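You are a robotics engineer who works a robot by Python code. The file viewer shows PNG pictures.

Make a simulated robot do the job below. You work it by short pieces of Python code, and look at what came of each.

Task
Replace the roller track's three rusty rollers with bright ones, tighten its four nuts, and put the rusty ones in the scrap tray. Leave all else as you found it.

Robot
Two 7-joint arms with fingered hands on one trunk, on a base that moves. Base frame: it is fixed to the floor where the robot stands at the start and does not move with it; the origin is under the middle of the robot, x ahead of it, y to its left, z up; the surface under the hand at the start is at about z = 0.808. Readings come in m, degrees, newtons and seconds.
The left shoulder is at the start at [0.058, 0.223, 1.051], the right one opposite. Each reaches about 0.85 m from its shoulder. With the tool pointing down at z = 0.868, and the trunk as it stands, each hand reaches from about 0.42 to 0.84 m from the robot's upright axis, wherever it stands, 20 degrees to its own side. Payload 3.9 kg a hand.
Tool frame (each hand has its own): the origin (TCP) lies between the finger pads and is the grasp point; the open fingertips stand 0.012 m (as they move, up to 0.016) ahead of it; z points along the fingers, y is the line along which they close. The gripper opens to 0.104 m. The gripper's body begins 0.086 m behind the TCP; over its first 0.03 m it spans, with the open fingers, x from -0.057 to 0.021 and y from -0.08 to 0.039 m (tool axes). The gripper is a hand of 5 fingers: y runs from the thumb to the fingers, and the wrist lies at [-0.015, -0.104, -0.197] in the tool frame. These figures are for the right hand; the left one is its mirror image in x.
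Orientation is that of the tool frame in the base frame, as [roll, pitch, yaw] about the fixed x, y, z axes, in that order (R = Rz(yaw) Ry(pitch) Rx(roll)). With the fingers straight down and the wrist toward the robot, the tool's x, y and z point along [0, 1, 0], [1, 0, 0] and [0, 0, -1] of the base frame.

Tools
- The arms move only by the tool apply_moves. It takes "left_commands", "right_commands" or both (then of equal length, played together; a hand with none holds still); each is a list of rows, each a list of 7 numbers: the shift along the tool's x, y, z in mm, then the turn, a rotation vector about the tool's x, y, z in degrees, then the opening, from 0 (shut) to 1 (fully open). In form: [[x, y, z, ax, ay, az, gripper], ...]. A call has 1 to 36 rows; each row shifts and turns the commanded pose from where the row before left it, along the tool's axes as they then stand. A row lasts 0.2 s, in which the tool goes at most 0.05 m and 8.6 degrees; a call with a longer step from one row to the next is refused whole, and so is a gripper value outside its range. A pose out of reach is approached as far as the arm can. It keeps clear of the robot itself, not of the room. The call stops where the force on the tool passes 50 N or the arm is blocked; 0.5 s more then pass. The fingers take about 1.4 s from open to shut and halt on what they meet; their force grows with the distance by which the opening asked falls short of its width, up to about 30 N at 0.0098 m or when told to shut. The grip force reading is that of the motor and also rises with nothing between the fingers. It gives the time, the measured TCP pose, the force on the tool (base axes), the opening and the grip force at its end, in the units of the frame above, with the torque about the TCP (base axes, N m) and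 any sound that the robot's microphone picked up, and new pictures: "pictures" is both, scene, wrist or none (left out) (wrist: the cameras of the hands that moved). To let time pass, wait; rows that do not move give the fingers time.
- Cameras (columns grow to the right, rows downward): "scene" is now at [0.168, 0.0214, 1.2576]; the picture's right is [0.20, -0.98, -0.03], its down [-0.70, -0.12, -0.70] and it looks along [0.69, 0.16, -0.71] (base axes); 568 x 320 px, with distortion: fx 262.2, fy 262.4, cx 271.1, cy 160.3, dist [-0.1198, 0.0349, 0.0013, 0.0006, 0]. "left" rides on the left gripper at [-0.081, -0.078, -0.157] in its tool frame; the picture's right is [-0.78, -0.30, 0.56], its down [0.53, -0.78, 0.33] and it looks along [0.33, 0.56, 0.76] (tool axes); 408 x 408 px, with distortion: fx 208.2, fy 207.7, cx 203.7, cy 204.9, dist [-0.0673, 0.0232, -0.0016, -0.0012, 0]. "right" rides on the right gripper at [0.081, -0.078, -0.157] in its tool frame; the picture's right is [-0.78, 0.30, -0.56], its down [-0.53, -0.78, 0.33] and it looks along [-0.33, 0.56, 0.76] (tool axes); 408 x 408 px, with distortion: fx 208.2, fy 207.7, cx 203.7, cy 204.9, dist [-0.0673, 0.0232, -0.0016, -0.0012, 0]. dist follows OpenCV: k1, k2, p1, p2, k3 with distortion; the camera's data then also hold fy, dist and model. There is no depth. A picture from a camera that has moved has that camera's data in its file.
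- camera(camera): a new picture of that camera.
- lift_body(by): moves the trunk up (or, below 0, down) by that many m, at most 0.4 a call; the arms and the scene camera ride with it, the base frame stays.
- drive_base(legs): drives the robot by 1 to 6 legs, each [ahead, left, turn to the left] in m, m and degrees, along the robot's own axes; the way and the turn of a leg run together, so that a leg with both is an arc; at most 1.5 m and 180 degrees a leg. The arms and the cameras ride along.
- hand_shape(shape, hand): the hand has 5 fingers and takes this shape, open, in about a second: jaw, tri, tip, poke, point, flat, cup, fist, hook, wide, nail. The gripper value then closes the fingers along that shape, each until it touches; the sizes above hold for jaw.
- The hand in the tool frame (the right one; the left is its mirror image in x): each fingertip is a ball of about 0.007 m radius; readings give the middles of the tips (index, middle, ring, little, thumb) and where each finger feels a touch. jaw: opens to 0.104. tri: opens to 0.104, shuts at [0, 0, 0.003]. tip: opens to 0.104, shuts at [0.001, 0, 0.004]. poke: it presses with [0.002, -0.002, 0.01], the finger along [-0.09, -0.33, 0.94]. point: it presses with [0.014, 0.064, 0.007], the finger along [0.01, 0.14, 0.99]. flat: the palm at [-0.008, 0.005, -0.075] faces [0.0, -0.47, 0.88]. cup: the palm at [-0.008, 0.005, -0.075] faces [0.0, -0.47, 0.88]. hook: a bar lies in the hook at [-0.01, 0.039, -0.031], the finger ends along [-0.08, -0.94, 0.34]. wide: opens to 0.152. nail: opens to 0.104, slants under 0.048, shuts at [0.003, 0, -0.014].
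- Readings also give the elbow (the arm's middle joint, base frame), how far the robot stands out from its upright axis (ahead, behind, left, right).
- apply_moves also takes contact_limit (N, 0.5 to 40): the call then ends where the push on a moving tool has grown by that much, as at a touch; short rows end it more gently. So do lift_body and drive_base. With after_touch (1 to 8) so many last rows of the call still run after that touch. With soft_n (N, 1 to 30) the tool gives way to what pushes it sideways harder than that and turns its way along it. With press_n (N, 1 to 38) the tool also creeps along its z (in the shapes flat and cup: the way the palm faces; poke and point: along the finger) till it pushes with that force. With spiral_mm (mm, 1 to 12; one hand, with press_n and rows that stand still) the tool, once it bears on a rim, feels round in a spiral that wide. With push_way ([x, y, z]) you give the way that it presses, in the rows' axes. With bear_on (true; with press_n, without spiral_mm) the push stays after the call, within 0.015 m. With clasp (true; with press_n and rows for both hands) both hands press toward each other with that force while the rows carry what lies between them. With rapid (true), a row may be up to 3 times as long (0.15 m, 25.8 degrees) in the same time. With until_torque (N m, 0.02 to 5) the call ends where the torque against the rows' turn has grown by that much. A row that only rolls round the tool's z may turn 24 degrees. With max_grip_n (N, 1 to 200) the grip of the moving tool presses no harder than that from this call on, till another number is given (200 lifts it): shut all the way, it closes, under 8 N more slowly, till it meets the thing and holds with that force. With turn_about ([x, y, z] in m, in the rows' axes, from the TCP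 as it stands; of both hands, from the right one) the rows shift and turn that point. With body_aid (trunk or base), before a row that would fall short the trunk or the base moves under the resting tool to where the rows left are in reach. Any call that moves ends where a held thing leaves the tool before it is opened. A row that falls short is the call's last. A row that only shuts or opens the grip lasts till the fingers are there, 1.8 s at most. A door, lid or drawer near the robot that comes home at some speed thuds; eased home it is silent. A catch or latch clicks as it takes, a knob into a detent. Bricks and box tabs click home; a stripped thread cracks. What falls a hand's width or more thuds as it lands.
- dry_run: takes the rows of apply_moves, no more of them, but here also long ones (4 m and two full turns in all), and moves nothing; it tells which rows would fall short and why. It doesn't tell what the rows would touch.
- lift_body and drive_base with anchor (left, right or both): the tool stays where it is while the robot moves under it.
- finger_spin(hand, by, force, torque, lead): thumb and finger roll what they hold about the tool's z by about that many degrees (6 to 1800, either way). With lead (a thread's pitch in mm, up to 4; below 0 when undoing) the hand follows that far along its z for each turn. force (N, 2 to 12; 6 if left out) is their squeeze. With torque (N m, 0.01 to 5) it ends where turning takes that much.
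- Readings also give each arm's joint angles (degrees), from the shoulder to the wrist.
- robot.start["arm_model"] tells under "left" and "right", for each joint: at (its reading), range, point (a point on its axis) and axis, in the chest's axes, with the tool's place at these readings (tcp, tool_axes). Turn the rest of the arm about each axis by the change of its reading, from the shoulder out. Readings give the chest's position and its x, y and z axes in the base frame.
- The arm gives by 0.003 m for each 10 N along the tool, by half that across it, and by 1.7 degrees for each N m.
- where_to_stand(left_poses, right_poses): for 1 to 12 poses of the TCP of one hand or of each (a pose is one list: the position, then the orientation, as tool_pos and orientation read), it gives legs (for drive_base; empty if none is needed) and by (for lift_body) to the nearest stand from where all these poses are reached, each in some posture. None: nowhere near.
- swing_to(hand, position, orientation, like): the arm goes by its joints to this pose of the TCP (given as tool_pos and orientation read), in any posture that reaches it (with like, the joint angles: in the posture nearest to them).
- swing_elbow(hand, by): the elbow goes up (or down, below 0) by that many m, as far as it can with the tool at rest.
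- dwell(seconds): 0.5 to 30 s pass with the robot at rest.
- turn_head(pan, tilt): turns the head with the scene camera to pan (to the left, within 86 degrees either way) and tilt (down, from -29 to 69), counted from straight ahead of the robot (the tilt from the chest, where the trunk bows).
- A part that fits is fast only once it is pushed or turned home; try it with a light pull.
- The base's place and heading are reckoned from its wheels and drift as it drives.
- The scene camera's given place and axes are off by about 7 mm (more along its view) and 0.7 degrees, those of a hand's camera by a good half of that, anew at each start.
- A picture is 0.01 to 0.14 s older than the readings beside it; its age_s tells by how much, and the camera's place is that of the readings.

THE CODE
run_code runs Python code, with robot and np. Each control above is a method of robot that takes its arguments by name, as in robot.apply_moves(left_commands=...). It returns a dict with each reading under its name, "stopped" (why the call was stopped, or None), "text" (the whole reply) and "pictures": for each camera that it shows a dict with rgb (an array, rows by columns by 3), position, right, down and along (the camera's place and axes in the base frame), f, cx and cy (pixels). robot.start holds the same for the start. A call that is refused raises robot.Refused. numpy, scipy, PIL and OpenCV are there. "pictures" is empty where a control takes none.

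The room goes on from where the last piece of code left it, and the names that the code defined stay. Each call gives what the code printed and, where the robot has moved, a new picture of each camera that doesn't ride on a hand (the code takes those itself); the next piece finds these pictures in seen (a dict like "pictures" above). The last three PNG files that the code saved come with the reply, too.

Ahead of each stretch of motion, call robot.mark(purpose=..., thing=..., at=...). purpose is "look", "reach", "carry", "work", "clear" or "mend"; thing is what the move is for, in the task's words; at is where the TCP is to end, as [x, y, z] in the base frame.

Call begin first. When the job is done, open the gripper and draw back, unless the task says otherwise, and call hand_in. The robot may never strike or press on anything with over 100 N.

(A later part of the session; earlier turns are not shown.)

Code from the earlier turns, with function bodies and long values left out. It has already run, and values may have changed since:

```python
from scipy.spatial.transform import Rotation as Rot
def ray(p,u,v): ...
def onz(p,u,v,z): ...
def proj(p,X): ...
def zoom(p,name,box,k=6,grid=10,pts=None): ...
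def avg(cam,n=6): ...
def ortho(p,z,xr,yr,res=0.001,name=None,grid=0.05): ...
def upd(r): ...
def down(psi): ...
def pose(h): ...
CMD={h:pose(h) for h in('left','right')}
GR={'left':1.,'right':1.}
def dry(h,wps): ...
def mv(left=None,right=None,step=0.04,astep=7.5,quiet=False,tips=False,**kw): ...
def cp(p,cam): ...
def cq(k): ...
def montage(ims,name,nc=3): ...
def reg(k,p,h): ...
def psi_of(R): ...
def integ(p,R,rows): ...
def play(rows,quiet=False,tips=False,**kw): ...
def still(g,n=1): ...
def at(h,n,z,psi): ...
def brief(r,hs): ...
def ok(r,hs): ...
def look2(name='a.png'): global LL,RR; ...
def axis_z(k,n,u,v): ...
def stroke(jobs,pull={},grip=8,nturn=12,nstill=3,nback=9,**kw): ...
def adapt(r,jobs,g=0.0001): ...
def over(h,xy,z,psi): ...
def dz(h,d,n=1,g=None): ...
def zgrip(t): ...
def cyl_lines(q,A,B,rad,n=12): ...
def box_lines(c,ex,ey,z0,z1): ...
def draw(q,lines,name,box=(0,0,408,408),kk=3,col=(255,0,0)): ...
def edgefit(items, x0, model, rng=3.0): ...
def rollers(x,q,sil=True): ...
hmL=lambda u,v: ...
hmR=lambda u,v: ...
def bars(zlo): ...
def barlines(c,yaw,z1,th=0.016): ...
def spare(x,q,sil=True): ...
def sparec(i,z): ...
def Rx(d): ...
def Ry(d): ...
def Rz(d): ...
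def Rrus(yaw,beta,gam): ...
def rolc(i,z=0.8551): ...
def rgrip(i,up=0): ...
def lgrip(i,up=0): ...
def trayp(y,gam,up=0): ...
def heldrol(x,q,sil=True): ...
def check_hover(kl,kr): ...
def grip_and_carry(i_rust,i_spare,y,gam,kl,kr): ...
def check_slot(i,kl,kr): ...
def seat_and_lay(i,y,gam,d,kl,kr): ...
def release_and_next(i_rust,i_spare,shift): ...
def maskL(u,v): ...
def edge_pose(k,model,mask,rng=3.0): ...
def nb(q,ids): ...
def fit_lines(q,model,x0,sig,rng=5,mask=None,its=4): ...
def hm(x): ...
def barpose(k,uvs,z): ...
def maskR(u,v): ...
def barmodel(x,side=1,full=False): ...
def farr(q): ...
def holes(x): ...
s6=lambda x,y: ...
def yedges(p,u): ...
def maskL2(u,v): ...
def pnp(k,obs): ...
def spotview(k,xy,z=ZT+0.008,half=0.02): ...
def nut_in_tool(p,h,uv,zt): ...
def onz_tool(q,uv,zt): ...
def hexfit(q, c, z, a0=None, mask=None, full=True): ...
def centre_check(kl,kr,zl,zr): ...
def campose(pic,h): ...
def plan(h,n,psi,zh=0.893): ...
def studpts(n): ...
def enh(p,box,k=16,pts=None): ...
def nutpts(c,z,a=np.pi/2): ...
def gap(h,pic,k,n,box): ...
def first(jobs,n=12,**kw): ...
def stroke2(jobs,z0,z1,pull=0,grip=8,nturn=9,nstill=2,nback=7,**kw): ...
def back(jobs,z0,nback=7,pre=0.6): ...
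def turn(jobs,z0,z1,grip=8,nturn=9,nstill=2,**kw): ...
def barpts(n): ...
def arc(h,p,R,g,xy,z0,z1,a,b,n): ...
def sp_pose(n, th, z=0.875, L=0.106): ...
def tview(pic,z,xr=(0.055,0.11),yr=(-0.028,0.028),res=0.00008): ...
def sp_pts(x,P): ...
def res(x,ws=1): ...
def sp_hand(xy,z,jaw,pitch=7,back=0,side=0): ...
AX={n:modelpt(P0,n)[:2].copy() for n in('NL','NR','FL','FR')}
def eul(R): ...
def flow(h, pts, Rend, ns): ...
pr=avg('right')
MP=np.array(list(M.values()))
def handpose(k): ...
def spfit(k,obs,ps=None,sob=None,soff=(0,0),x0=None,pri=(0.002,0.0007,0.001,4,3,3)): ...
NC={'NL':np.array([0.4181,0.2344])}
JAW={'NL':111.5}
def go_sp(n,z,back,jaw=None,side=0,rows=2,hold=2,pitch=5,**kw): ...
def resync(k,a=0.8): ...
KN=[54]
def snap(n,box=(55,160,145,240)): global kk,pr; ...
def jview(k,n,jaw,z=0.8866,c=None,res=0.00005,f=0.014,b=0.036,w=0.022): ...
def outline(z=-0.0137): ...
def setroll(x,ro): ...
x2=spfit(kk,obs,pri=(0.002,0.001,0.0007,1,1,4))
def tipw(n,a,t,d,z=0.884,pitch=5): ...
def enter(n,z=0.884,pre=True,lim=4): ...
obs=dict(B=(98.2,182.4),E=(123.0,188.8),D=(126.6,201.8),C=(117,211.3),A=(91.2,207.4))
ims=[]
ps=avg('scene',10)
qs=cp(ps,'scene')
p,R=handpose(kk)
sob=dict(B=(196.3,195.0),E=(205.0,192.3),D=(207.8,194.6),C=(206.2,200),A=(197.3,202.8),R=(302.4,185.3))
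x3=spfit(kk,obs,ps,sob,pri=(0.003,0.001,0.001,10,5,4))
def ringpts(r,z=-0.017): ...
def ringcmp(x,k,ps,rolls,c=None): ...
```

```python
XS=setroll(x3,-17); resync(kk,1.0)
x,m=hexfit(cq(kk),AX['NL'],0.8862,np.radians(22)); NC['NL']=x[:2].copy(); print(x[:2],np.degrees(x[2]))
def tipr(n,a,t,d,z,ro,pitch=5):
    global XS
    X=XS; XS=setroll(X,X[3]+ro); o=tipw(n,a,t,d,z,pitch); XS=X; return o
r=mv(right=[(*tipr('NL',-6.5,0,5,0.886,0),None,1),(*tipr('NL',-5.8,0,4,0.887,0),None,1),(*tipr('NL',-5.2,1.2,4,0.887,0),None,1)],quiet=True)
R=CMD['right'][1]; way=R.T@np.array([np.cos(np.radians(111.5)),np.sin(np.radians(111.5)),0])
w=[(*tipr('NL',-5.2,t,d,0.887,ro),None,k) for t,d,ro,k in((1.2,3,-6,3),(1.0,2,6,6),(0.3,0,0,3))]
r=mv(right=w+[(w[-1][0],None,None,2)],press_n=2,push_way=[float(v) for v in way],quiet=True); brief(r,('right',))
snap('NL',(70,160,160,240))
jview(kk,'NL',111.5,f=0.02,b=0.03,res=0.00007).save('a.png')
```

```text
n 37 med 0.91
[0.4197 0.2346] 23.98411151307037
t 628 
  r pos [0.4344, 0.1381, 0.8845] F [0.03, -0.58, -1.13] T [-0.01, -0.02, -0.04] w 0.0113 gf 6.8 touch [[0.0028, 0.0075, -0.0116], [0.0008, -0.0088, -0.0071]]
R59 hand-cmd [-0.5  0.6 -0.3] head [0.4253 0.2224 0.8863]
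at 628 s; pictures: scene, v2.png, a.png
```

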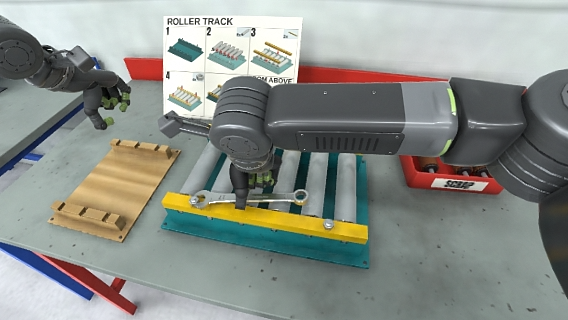

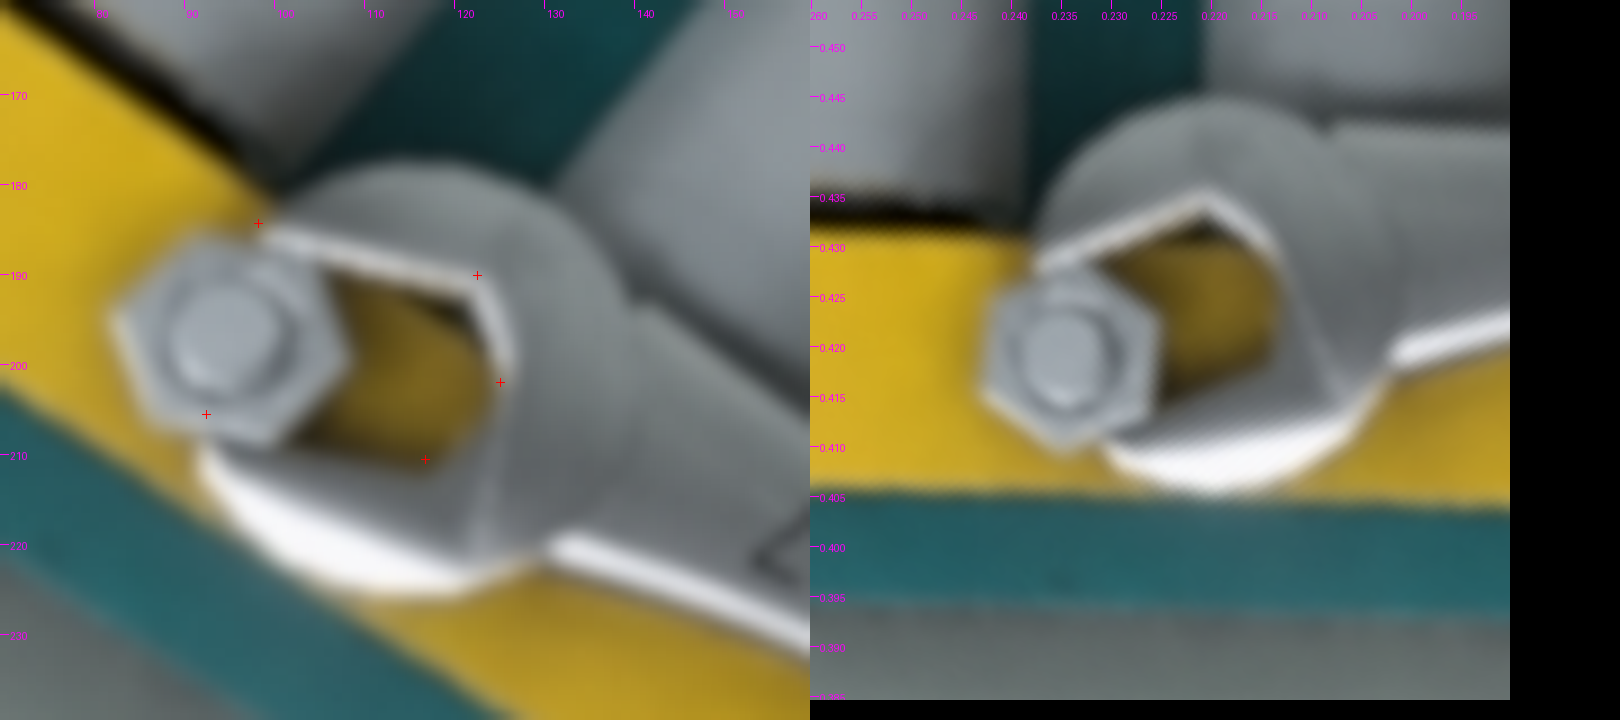

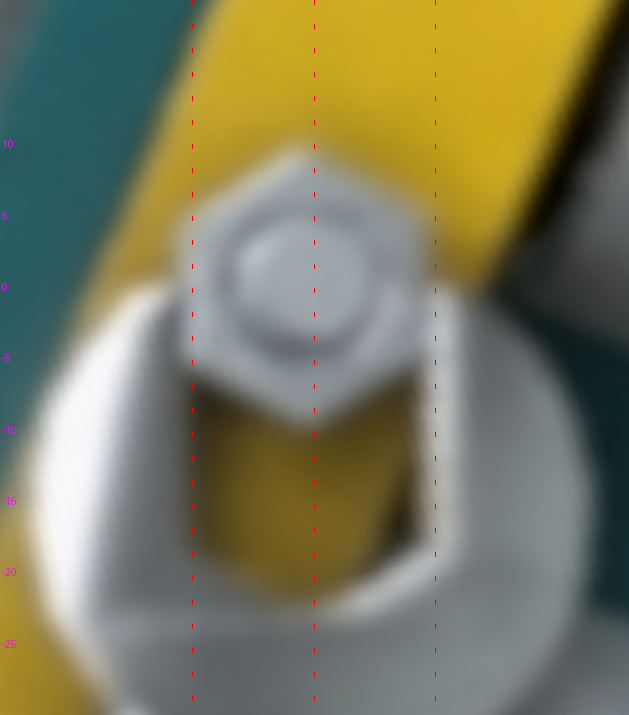

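```python
u=np.array([np.cos(np.radians(111.5)),np.sin(np.radians(111.5)),0]); p=CMD['right'][0]
r=mv(right=[(p+u*0.0128+[0,0,-0.002],None,None,4)],contact_limit=4,quiet=True); brief(r,('right',)); print(r['right_contact_force'])
snap('NL',(70,160,160,240))
jview(kk,'NL',111.5,f=0.02,b=0.03,res=0.00007).save('a.png'); ps=avg('scene'); zoom(ps,'b.png',(182,183,222,213),20,grid=5)
```

```text
t 629 
  r pos [0.4289, 0.1507, 0.8817] F None T [0.01, 0.03, -0.05] w 0.0113 gf 7.0 touch [[0.0028, 0.0079, -0.0109], [0.0006, -0.0091, -0.0068]]
[-0.2, -1.2, -0.4]
R60 hand-cmd [-0.7  0.8 -1. ] head [0.4204 0.2345 0.8836]
at 629 s; pictures: scene, v0.png, a.png, b.png
```

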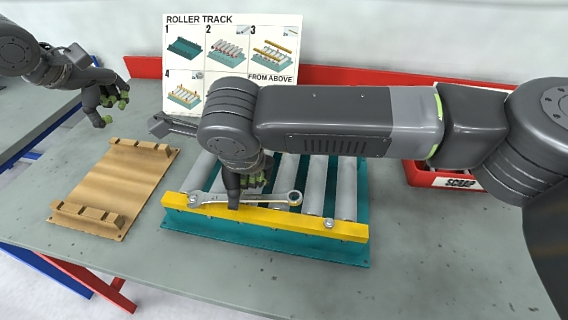

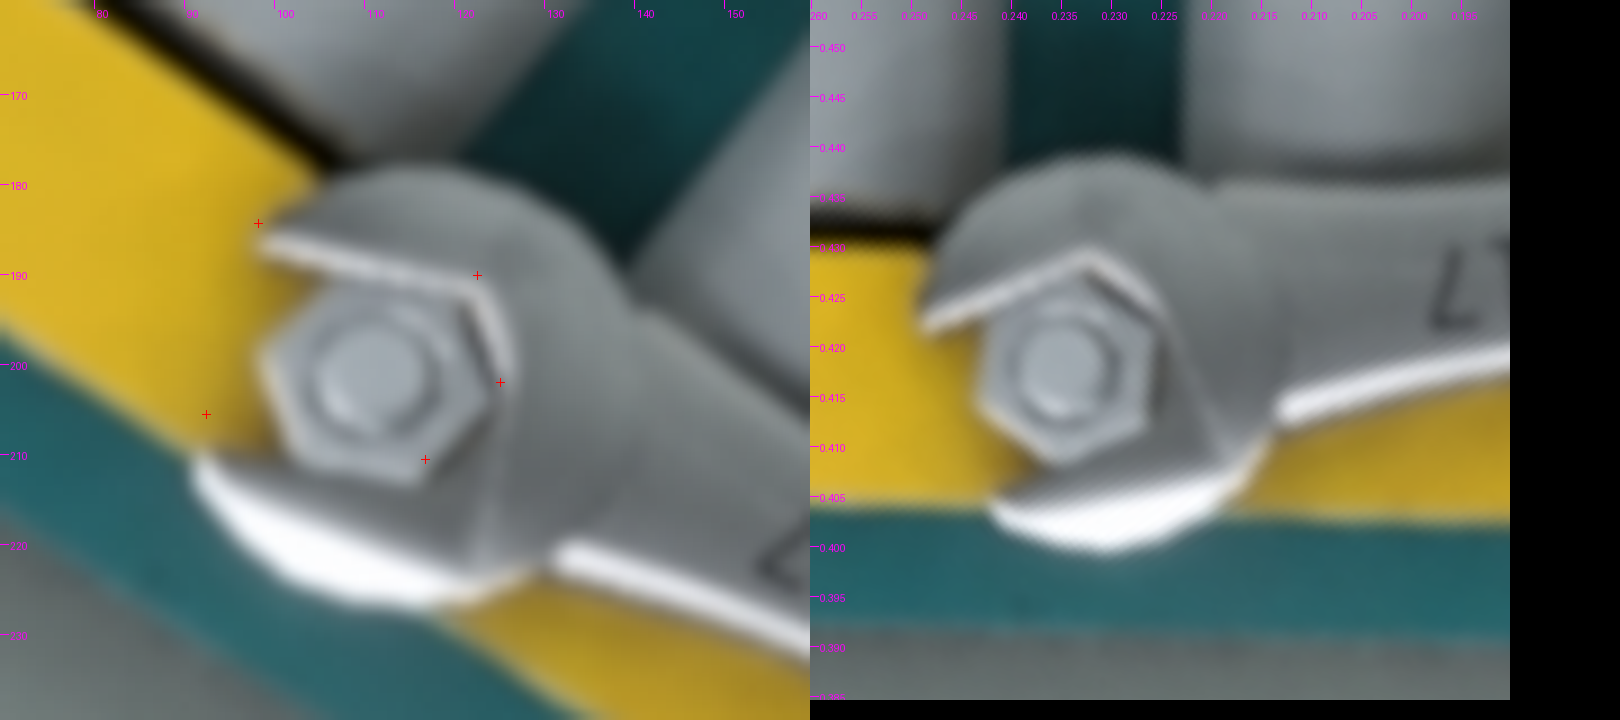

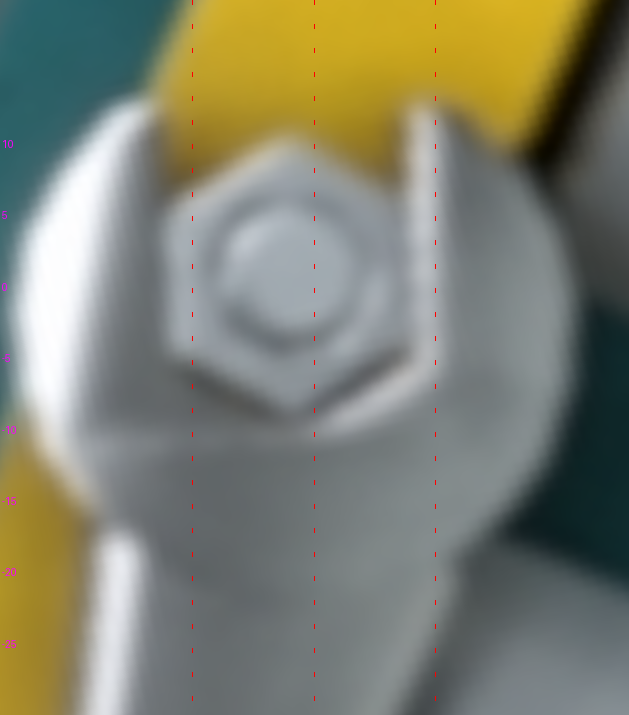

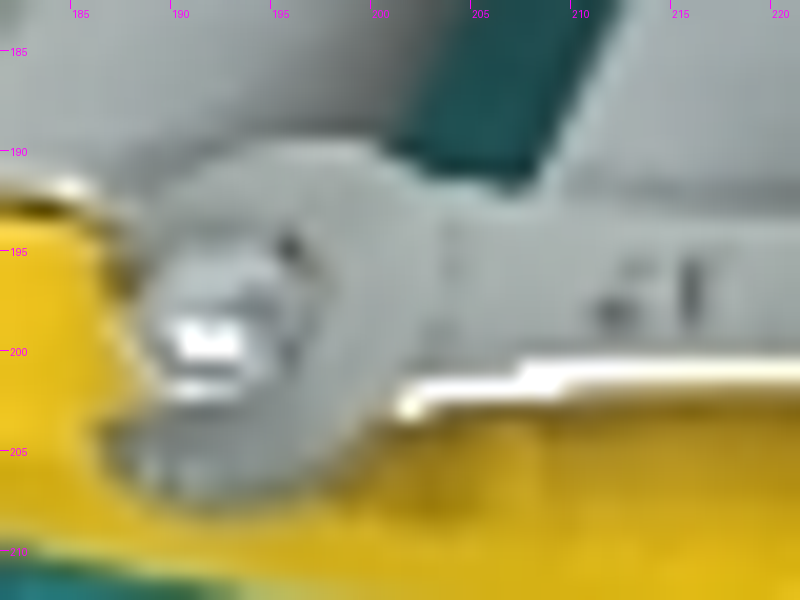

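```python
def swing(n,deg,c=None,per=2.0,lim=5,grip=None,hold=0,show_=True):
    p,R=CMD['right']; c=np.array([*(NC[n] if c is None else c),0]); k=int(np.ceil(abs(deg)/per)); w=[]
    for i in range(1,k+1):
        Q=Rot.from_euler('z',-deg*i/k,degrees=True).as_matrix(); w.append((c+Q@(p-c),Q@R,None,1))
    if hold: w.append((w[-1][0],None,None,hold))
    kw={} if lim is None else dict(contact_limit=lim)
    if grip: kw['max_grip_n']=grip
    r=mv(right=w,quiet=True,**kw); brief(r,('right',))
    F=np.array(r['right_contact_force']); d=pose('right')[0]-c
    print('F',F,'torque on nut %.2f'%(np.cross(d,F)[2]+r['right_torque'][2]),'handle dir %.1f'%np.degrees(np.arctan2(-d[1],-d[0])))
    return r
x,m=hexfit(cq(kk),AX['NL'],0.8862,np.radians(22)); NC['NL']=x[:2].copy(); print(x[:2],np.degrees(x[2]))
d=pose('right')[0][:2]-NC['NL']; print(np.degrees(np.arctan2(-d[1],-d[0])))
r=swing('NL',30,lim=5,grip=9)
snap('NL',(70,160,160,240))
```

```text
n 28 med 1.13
[0.4203 0.2347] 23.519142379541197
95.86690090876878
t 632 stopped in row 14 (right hand): the force on the tool changed by as much as was asked; the commanded pose now lies on the row's line, as far along as the tool got
  r pos [0.3959, 0.1529, 0.8826] F None T [0.04, 0.04, -0.06] w 0.0066 gf 9.2 touch [[0.0019, 0.0043, -0.0087], [0.0003, 0.0003, -0.0126]]
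F [ 1.5 -3.4 -1.8] torque on nut 0.15 handle dir 73.4
R61 hand-cmd [-0.4 -0.1  0.4] head [0.4232 0.2322 0.885 ]
at 632 s; pictures: scene, v1.png
```

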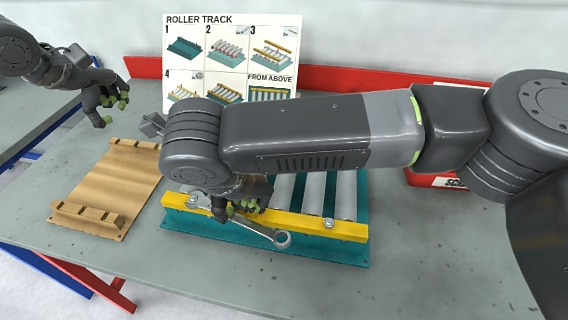

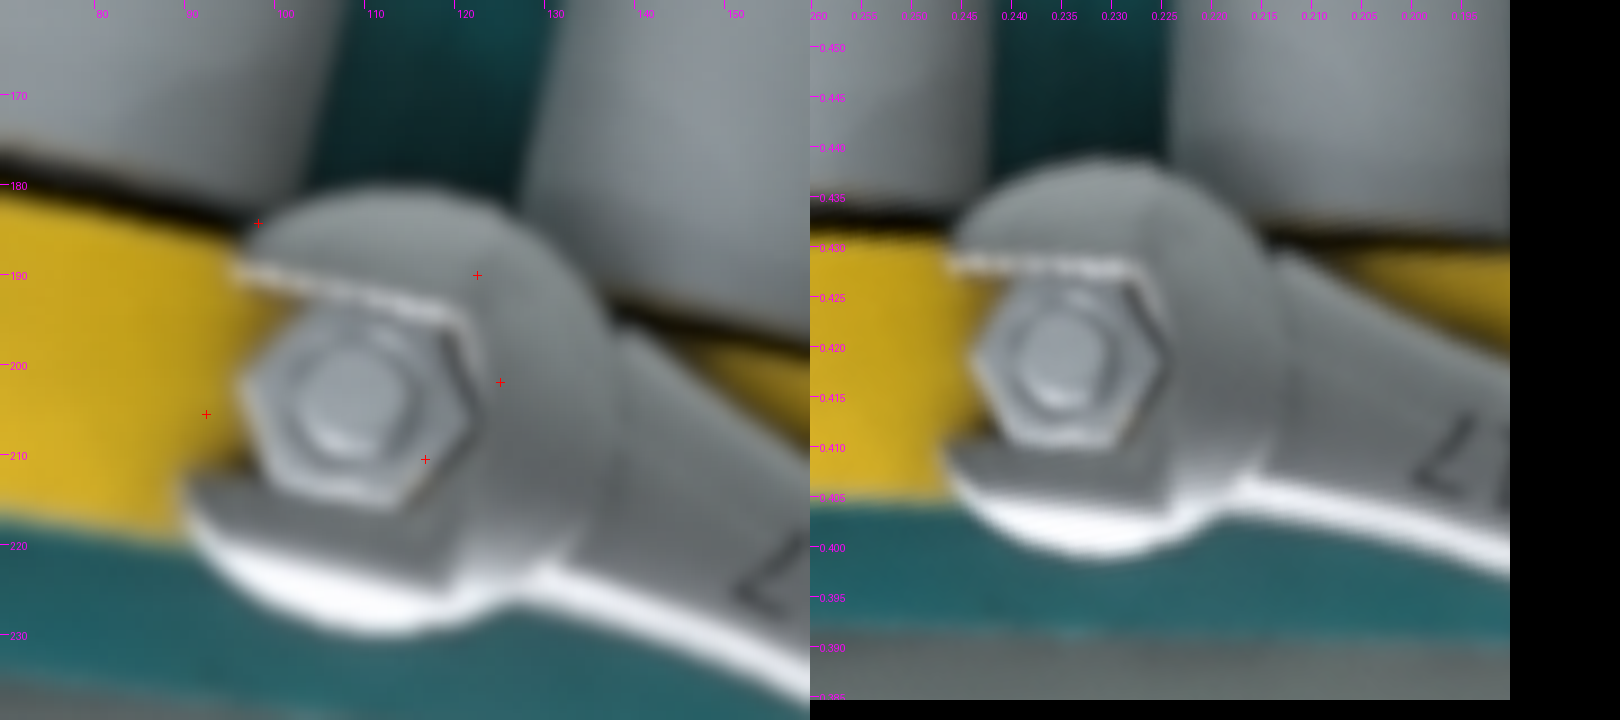

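```python
print(r['right_fingertips']); ps=avg('scene')
montage([zoom(pr,None,(150,190,260,300),7),zoom(ps,None,(180,175,300,260),8)],'a.png',2)
```

```text
[[0.0043, 0.01, -0.0143], [-0.0089, -0.0024, -0.0592], [-0.0251, -0.0037, -0.0651], [-0.0368, -0.0059, -0.07], [0.0026, -0.0074, -0.0194]]
at 632 s; pictures: a.png
```

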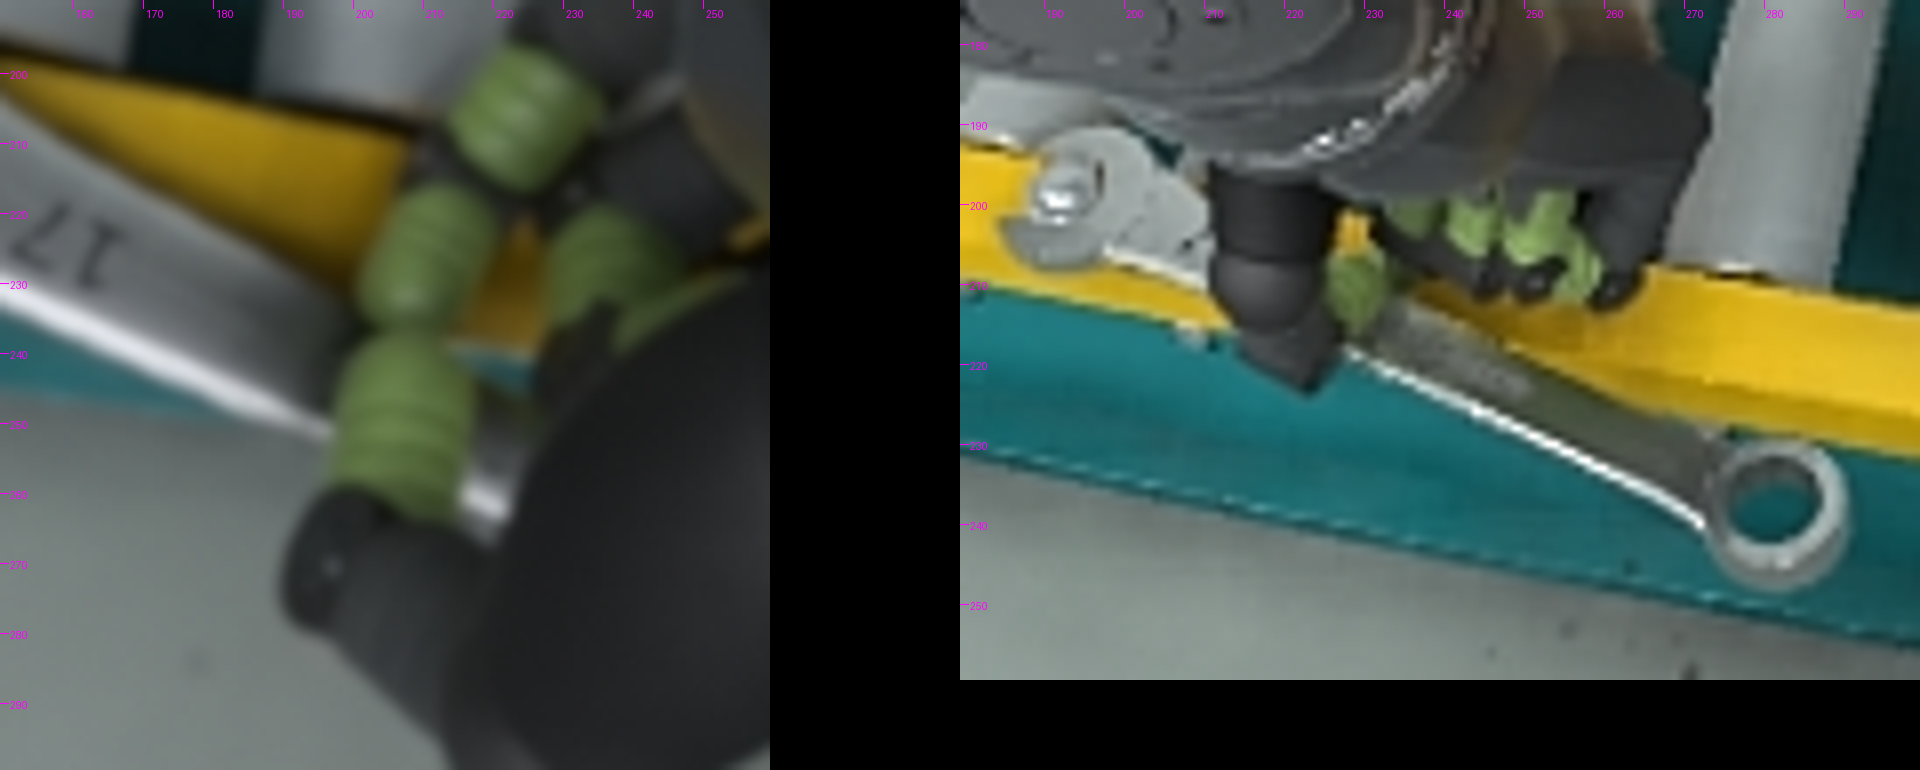

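```python
ps=avg('scene',10); qs=cp(ps,'scene'); p,R=handpose(kk); print(p,eul(R))
for nm,v in dict(tip=r['right_fingertips'][0],ttip=r['right_fingertips'][4],ci=(0.0019,0.0043,-0.0087),ct=(0.0003,0.0003,-0.0126),dip=(0.002,0.027,-0.017),ip=(0.001,-0.029,-0.022)).items(): print(nm,(p+R@np.array(v)).round(4))
print(proj(qs,[[*AX['NL'],0.8905],[*AX['NR'],0.8905]]))
zoom(ps,'a.png',(265,222,300,255),24,grid=5)
# ring top centre: ray cut with the circle of 0.186 m about the nut
for uv in((281.8,236.8),):
    for z in(0.875,0.88,0.885,0.89,0.895,0.90,0.905):
        X=onz(qs,*uv,z); d=X[:2]-AX['NL']; print(z,X.round(4),np.linalg.norm(d).round(4),np.degrees(np.arctan2(-d[1],-d[0])).round(1))
ortho(cq(kk),0.886,(0.36,0.45),(0.13,0.26),0.00012,'b.png',0.01)
```

```text
[0.3955 0.1528 0.883 ] [-162.81123517484662, -4.200619314036962, 67.51221963831948]
tip [0.4096 0.1507 0.894 ]
ttip [0.3947 0.1543 0.9038]
ci [0.4022 0.1515 0.8901]
ct [0.399  0.1507 0.8949]
dip [0.4245 0.1423 0.8914]
ip [0.3755 0.1598 0.9126]
[[191.6367 196.6446]
 [328.9606 220.0055]]
0.875 [0.3781 0.0603 0.875 ] 0.1798 76.6
0.88 [0.3754 0.0598 0.88  ] 0.1809 75.8
0.885 [0.3728 0.0593 0.885 ] 0.182 75.1
0.89 [0.3701 0.0589 0.89  ] 0.1832 74.3
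0.895 [0.3674 0.0584 0.895 ] 0.1844 73.5
0.9 [0.3647 0.0579 0.9   ] 0.1856 72.8
0.905 [0.362  0.0574 0.905 ] 0.1869 72.0
at 632 s; pictures: a.png, b.png
```

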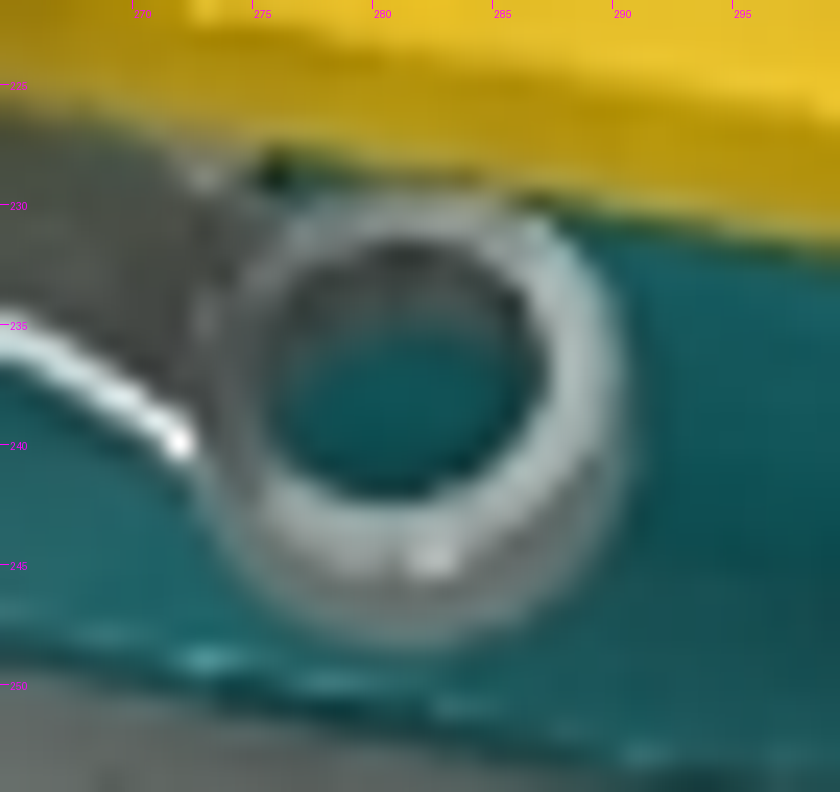

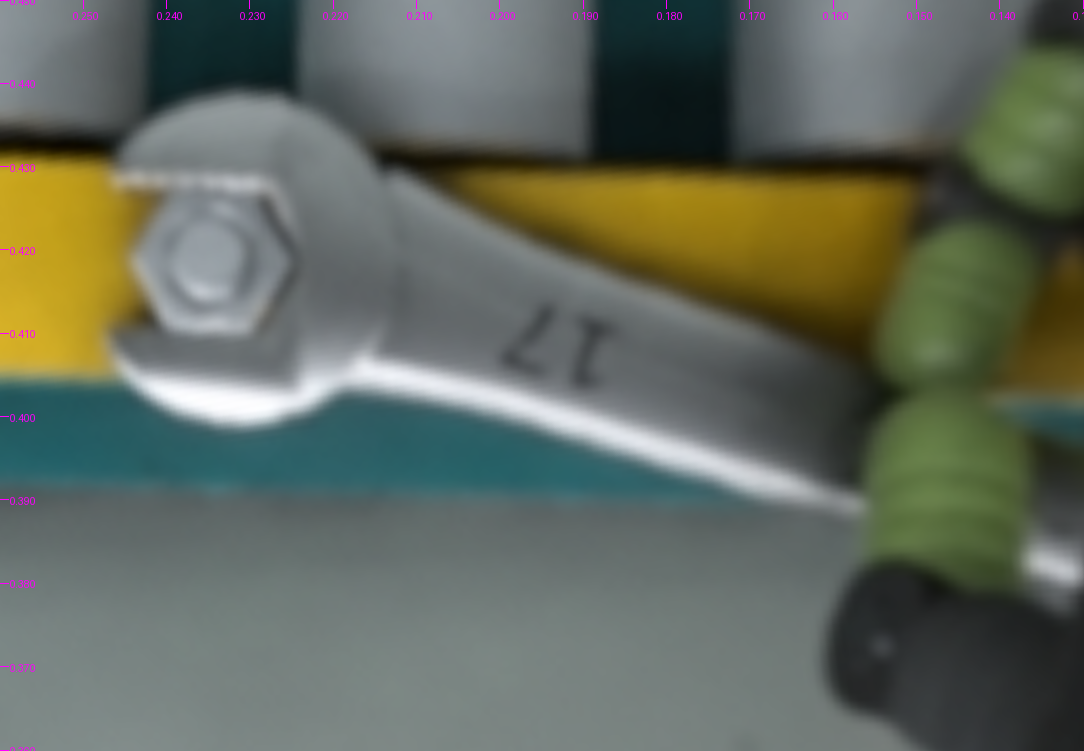

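```python
from scipy.ndimage import map_coordinates
def ridge(pic,a,b,n=12,w=3.5):
    g=pic['rgb'].astype(float).min(2); a=np.array(a,float); b=np.array(b,float); d=(b-a)/np.linalg.norm(b-a); nn=np.array([-d[1],d[0]]); out=[]
    for t in np.linspace(0,1,n):
        c=a+(b-a)*t; s=np.linspace(-w,w,57); P=c+s[:,None]*nn; v=map_coordinates(g,[P[:,1],P[:,0]],order=3); v=np.clip(v-(v.max()*.6+v.min()*.4),0,None); out.append(c+nn*(s*v).sum()/v.sum())
    return np.array(out)
q=cq(kk); H=np.vstack([ridge(pr,(136,224),(160,235),6),ridge(pr,(160,235),(192,250),6),ridge(pr,(218,260.5),(220,261.5),2)])
S=np.vstack([ridge(ps,(200,206),(209,209.5),4,2),ridge(ps,(230,219),(271,239),10,2)])
montage([zoom(pr,None,(120,200,240,280),7,pts=H),zoom(ps,None,(185,185,295,255),8,pts=S)],'a.png',2)
so=np.array([191.7,197.3])-proj(qs,[[*AX['NL'],0.8905]])[0]
def plane(q,U):
    D=np.array([ray(q,*u)[1] for u in U]); D/=np.linalg.norm(D,axis=1)[:,None]; n=np.linalg.svd(D)[2][2]; return n,n@q['position']
n1,d1=plane(q,H[5:])
for u in S:
    o,d=ray(qs,*u); X=o+d*(d1-n1@o)/(n1@d); print(u.round(1),X.round(4),np.linalg.norm(X[:2]-AX['NL']).round(3))
zoom(ps,'b.png',(180,187,210,212),24,grid=5,pts=proj(qs,[[*AX['NL'],0.8905],[*AX['NL'],0.8865]]+barpts('NL')))
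```

```text
[199.9 206.4] [0.4073 0.2159 0.882 ] 0.023
[203.  207.2] [0.4046 0.208  0.8852] 0.031
[206.1 208.1] [0.4021 0.2002 0.8883] 0.039
[209.2 209.1] [0.3998 0.1931 0.8902] 0.047
[229.9 219.1] [0.3869 0.1507 0.89  ] 0.091
[234.5 221.3] [0.3842 0.1418 0.8901] 0.1
[239.1 223.5] [0.3815 0.1329 0.8903] 0.109
[243.7 225.5] [0.3788 0.124  0.8909] 0.118
[248.3 227.6] [0.3762 0.1155 0.8911] 0.127
[252.9 229.9] [0.3737 0.1072 0.8908] 0.136
[257.5 232. ] [0.3712 0.0988 0.891 ] 0.145
[262.1 234.1] [0.3687 0.0906 0.8912] 0.153
[266.7 236.3] [0.3663 0.0826 0.8909] 0.162
[271. 239.] [0.3642 0.0753 0.8881] 0.169
at 632 s; pictures: a.png, b.png
```

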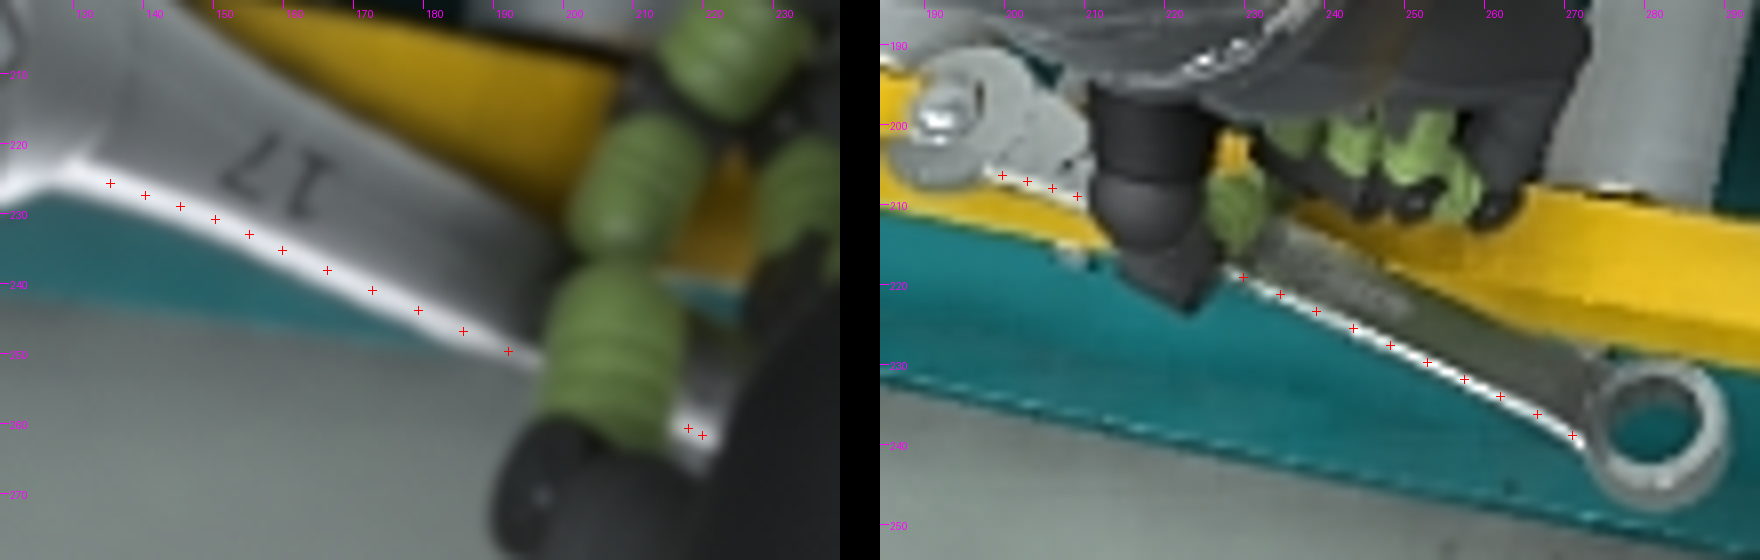

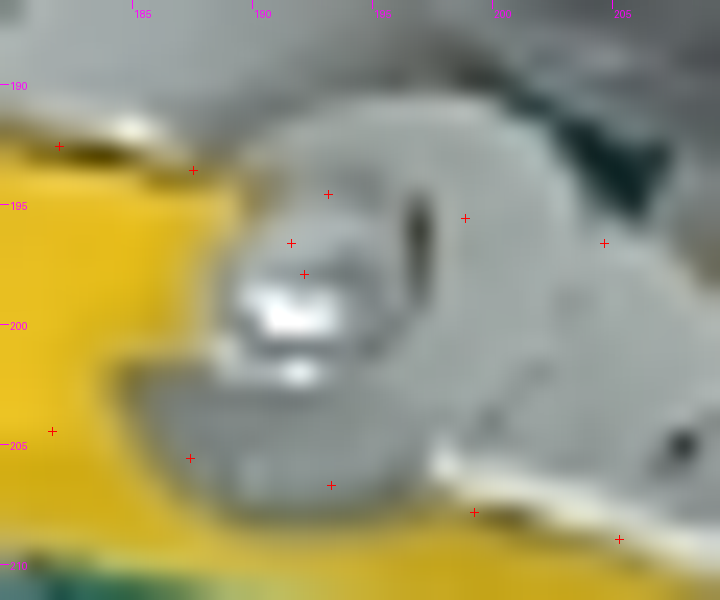

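```python
robot.mark(purpose='mend',thing='spanner',at=[0.43,0.29,0.89])
r=upd(robot.hand_shape(shape='point',hand='left')); print(r['left_fingertips'],r['left_grip_width']); GR['left']=1
CMD['left']=(CMD['left'][0]+0.6*(pose('left')[0]-CMD['left'][0]),CMD['left'][1])
RP=Rot.from_euler('x',-15,degrees=True).as_matrix()@down(-90); print(RP)
FT=np.array(r['left_fingertips'][0])
def lpoint(X,R=None):
    R=RP if R is None else R
    return np.array(X)-R@FT,R
pl_,_=lpoint([0.430,0.225,0.8925])
for v in r['left_fingertips']+[[-0.081,-0.078,-0.157],[0.015,-0.104,-0.197]]: print((pl_+RP@np.array(v)).round(3))
print('right cam',cq(kk)['position'])
wl=[(lpoint([0.44,0.30,0.95])[0],RP,None,12),(lpoint([0.431,0.235,0.915])[0],RP,None,4),(lpoint([0.430,0.225,0.905])[0],RP,None,2)]
print(dry('left',wl+[(pl_,RP,None)]))
```

```text
[[-0.0138, 0.0642, -0.0002], [0.0099, -0.0078, -0.0512], [0.0252, -0.01, -0.0611], [0.0365, -0.0101, -0.0635], [-0.0189, 0.0347, -0.0286]] 0.0
[[ 1.      0.      0.    ]
 [ 0.     -0.9659 -0.2588]
 [ 0.      0.2588 -0.9659]]
[0.43  0.225 0.892]
[0.454 0.308 0.923]
[0.469 0.312 0.932]
[0.48  0.313 0.934]
[0.425 0.261 0.912]
[0.363 0.403 1.007]
[0.459 0.438 1.039]
right cam [0.3968 0.2256 1.0631]
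every row is in reach
left fingertips at the last pose, as now bent (base frame): [[0.43, 0.225, 0.892], [0.454, 0.308, 0.924], [0.469, 0.312, 0.932], [0.481, 0.312, 0.934], [0.425, 0.261, 0.911]]
at 634 s; pictures: scene
```

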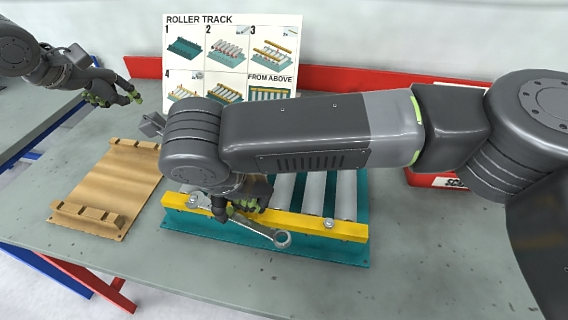

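```python
wl=[(lpoint([0.45,0.31,0.95])[0],RP,None,14),(lpoint([0.432,0.24,0.918])[0],RP,None,5),(lpoint([0.430,0.225,0.904])[0],RP,None,3)]
r=mv(left=wl+[(wl[-1][0],None,None,2)],quiet=True); brief(r,('left','right'))
snap('NL',(70,160,200,260)); pl=avg('left'); reg('L44',pl,'left'); ps=avg('scene')
pL,RL=pose('left'); T=pL+RL@np.array(r['left_fingertips'][0]); print(T)
montage([zoom(pr,None,(60,160,240,290),4,pts=proj(cq(kk),[T,[0.43,0.225,0.8885]])),zoom(pl,None,(130,120,280,260),4,pts=proj(cq('L44'),[T,[0.43,0.225,0.8885],[*AX['NL'],0.8905]])),zoom(ps,None,(170,160,300,255),5)],'a.png',3)
```

```text
t 639 
  l pos [0.4448, 0.2865, 0.8843] F [-0.2, -0.56, -0.15] T [-0.01, -0.03, 0.03] w 0.0958 gf 0.0 touch []
  r pos [0.3956, 0.1525, 0.8833] F [1.56, -2.6, -1.37] T [0.03, 0.03, 0.0] w 0.0057 gf 9.1 touch [[0.0011, 0.005, -0.0087], [-0.001, 0.0002, -0.0121]]
R62 hand-cmd [-0.5  0.2  0.7] head [0.424  0.2322 0.8851]
[0.4311 0.2255 0.9008]
at 639 s; pictures: scene
```

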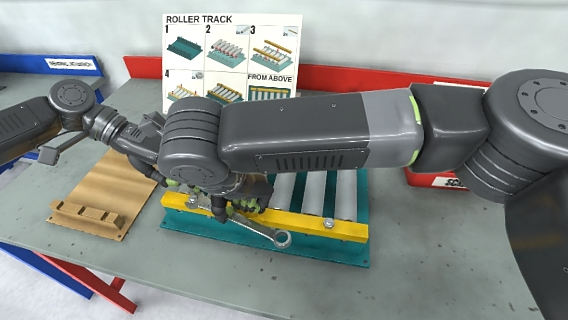

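```python
montage([zoom(pr,None,(60,160,200,270),5,pts=proj(cq(kk),[T,[0.43,0.225,0.8885]])),zoom(pl,None,(130,120,280,260),4,pts=proj(cq('L44'),[T,[0.43,0.225,0.8885],[*AX['NL'],0.8905]]))],'f.png',2)
```

```text
at 639 s; pictures: f.png
```

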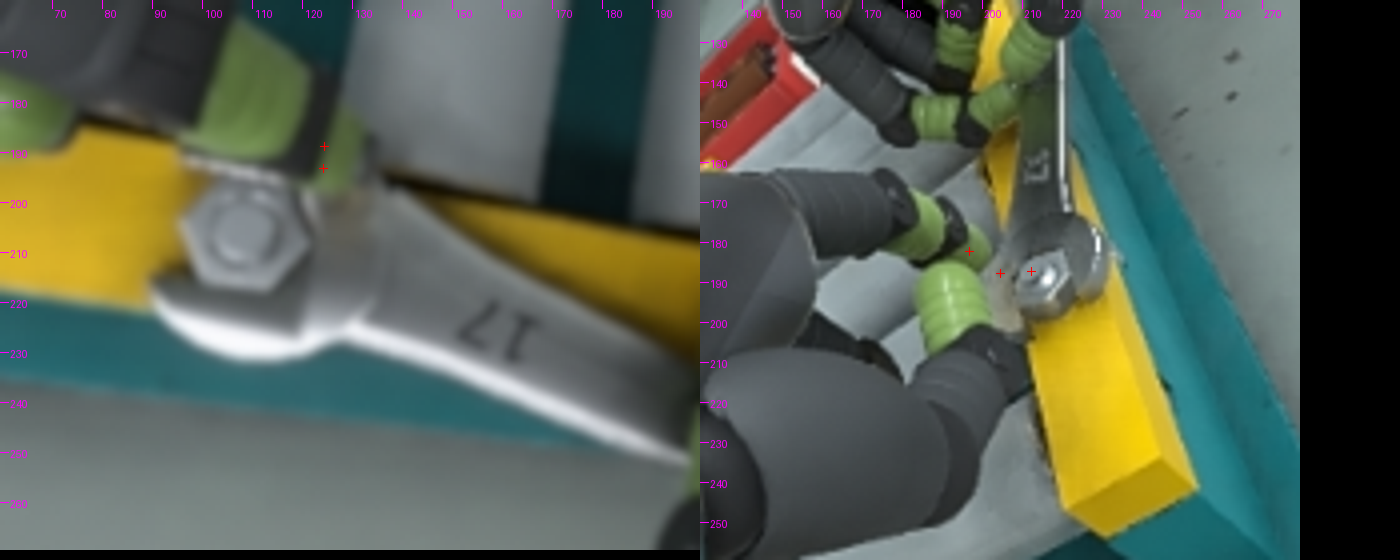

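```python
robot.mark(purpose='mend',thing='spanner',at=[0.444,0.287,0.876])
r=mv(left=[(CMD['left'][0]+[-0.001,-0.0003,-0.004],None,None,1)],quiet=True)
r=play({'left':still(1,6)},press_n=6,push_way=[float(v) for v in RP.T@[0,0,-1]],bear_on=True,quiet=True); brief(r,('left','right'))
pl=avg('left'); reg('L45',pl,'left'); pr=avg('right'); pL,RL=pose('left'); print(pL+RL@np.array(r['left_fingertips'][0]))
montage([zoom(pr,None,(60,160,260,290),4),zoom(pl,None,(150,70,280,240),4)],'g.png',2)
```

```text
t 641 
  l pos [0.4456, 0.2858, 0.874] F [0.25, 0.75, 2.56] T [-0.33, 0.08, 0.02] w 0.0001 gf 0.1 touch [[-0.0136, 0.0629, 0.004]]
  r pos [0.3955, 0.1525, 0.883] F [1.94, -2.57, -1.59] T [0.01, 0.03, -0.02] w 0.0057 gf 9.0 touch [[0.0014, 0.0051, -0.0091], [-0.0008, 0.0002, -0.0116]]
[0.432  0.2245 0.8921]
at 641 s; pictures: scene, g.png
```

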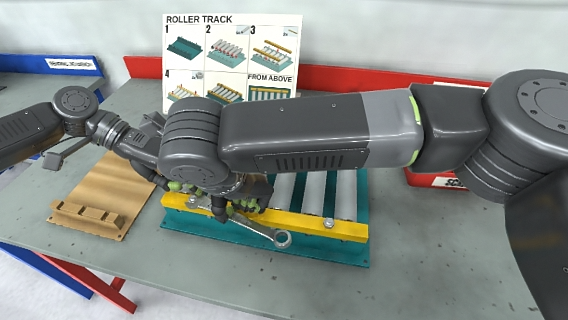

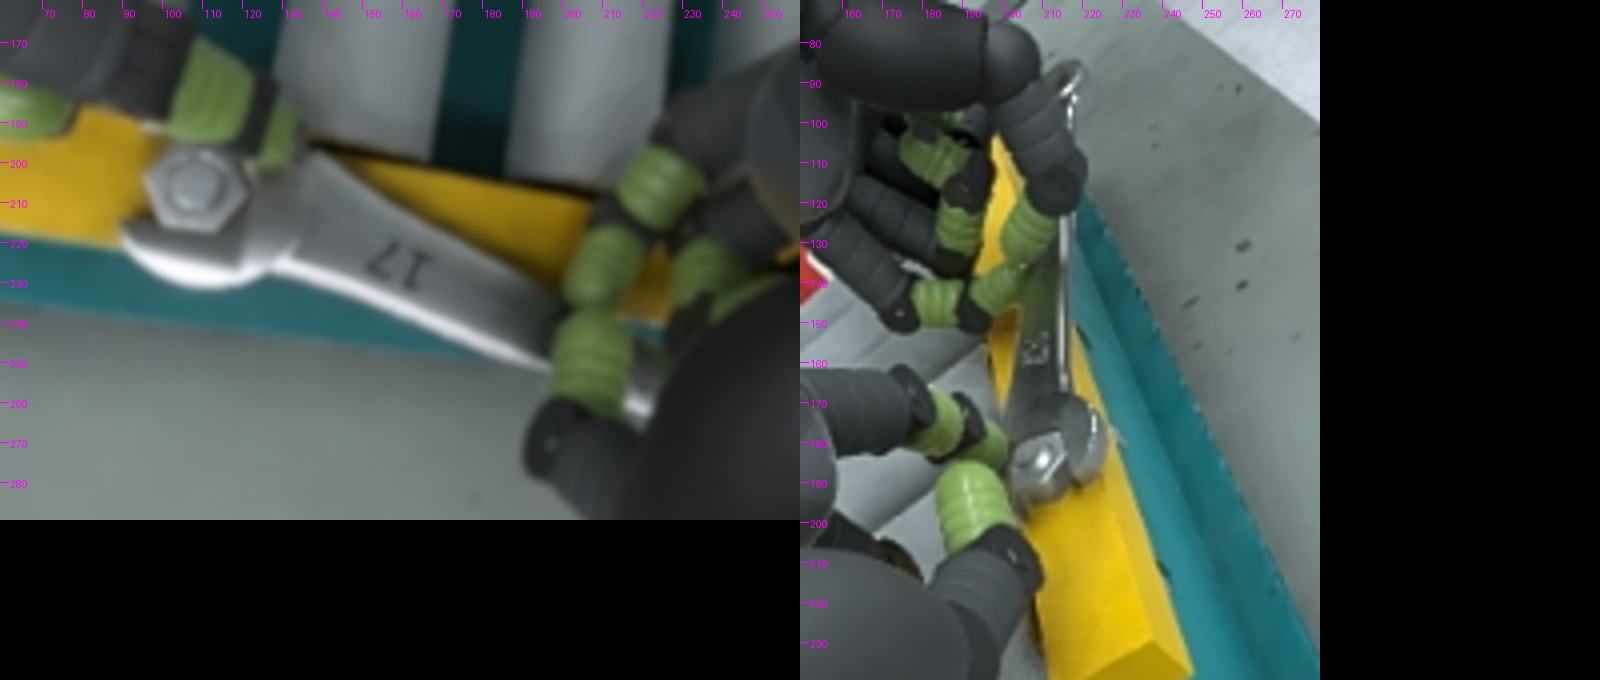

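```python
robot.mark(purpose='mend',thing='spanner',at=[0.385,0.115,0.91])
r=play({'right':still(0.27)},quiet=True,max_grip_n=15); brief(r,('left','right'))
th=74.0; uh=np.array([np.cos(np.radians(th)),np.sin(np.radians(th)),0]); G=np.array([*AX['NL'],0])-0.125*uh
p=CMD['right'][0]
r=mv(right=[(p+[0,0,0.012],None,None,1),(np.array([G[0],G[1],0.918]),down(th-90),None,4)],quiet=True)
r=upd(robot.hand_shape(shape='tri',hand='right')); GR['right']=1
r=play({'right':still(0.24)+still(0.24,2)},quiet=True); brief(r,('left','right')); print(r['right_fingertips'],r['left_contact_force'])
```

```text
t 642 
  l pos [0.4444, 0.2852, 0.8725] F [0.3, 0.29, 4.47] T [-0.4, 0.11, -0.01] w 0.0001 gf 0.1 touch [[-0.0142, 0.0626, 0.0045]]
  r pos [0.3948, 0.153, 0.8827] F [0.54, -0.67, -0.8] T [-0.02, 0.01, -0.01] w 0.0277 gf 0.0 touch []
t 648 
  l pos [0.4444, 0.2854, 0.8728] F [0.11, -0.3, 6.07] T [-0.43, 0.08, -0.02] w 0.0004 gf 0.0 touch [[-0.0139, 0.062, 0.0036]]
  r pos [0.3834, 0.1163, 0.9176] F [-0.06, 0.04, -0.05] T [-0.05, 0.01, 0.0] w 0.0241 gf 0.1 touch []
[[0.0089, 0.0198, 0.0043], [-0.0095, 0.019, 0.0041], [-0.0254, -0.0072, -0.0562], [-0.0359, -0.0079, -0.0618], [-0.0004, -0.0207, 0.0035]] [0.4, 0.4, 7.1]
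at 648 s; pictures: scene
```

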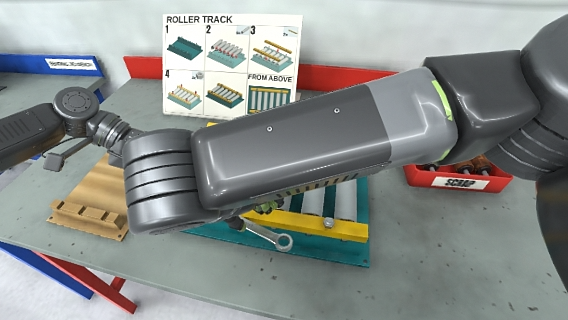

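```python
KN[0]+=1; kk='R%d'%KN[0]; pr=avg('right'); reg(kk,pr,'right'); pl=avg('left'); reg('L46',pl,'left'); ps=avg('scene'); qs=cp(ps,'scene')
print(handpose(kk)[0],CMD['right'][0])
montage([zoom(pr,None,(20,150,280,320),4),zoom(pl,None,(170,70,260,210),5)],'h.png',2); zoom(ps,'i.png',(180,180,300,260),9)
```

```text
[0.3837 0.1166 0.9173] [0.3852 0.115  0.918 ]
at 648 s; pictures: i.png
```

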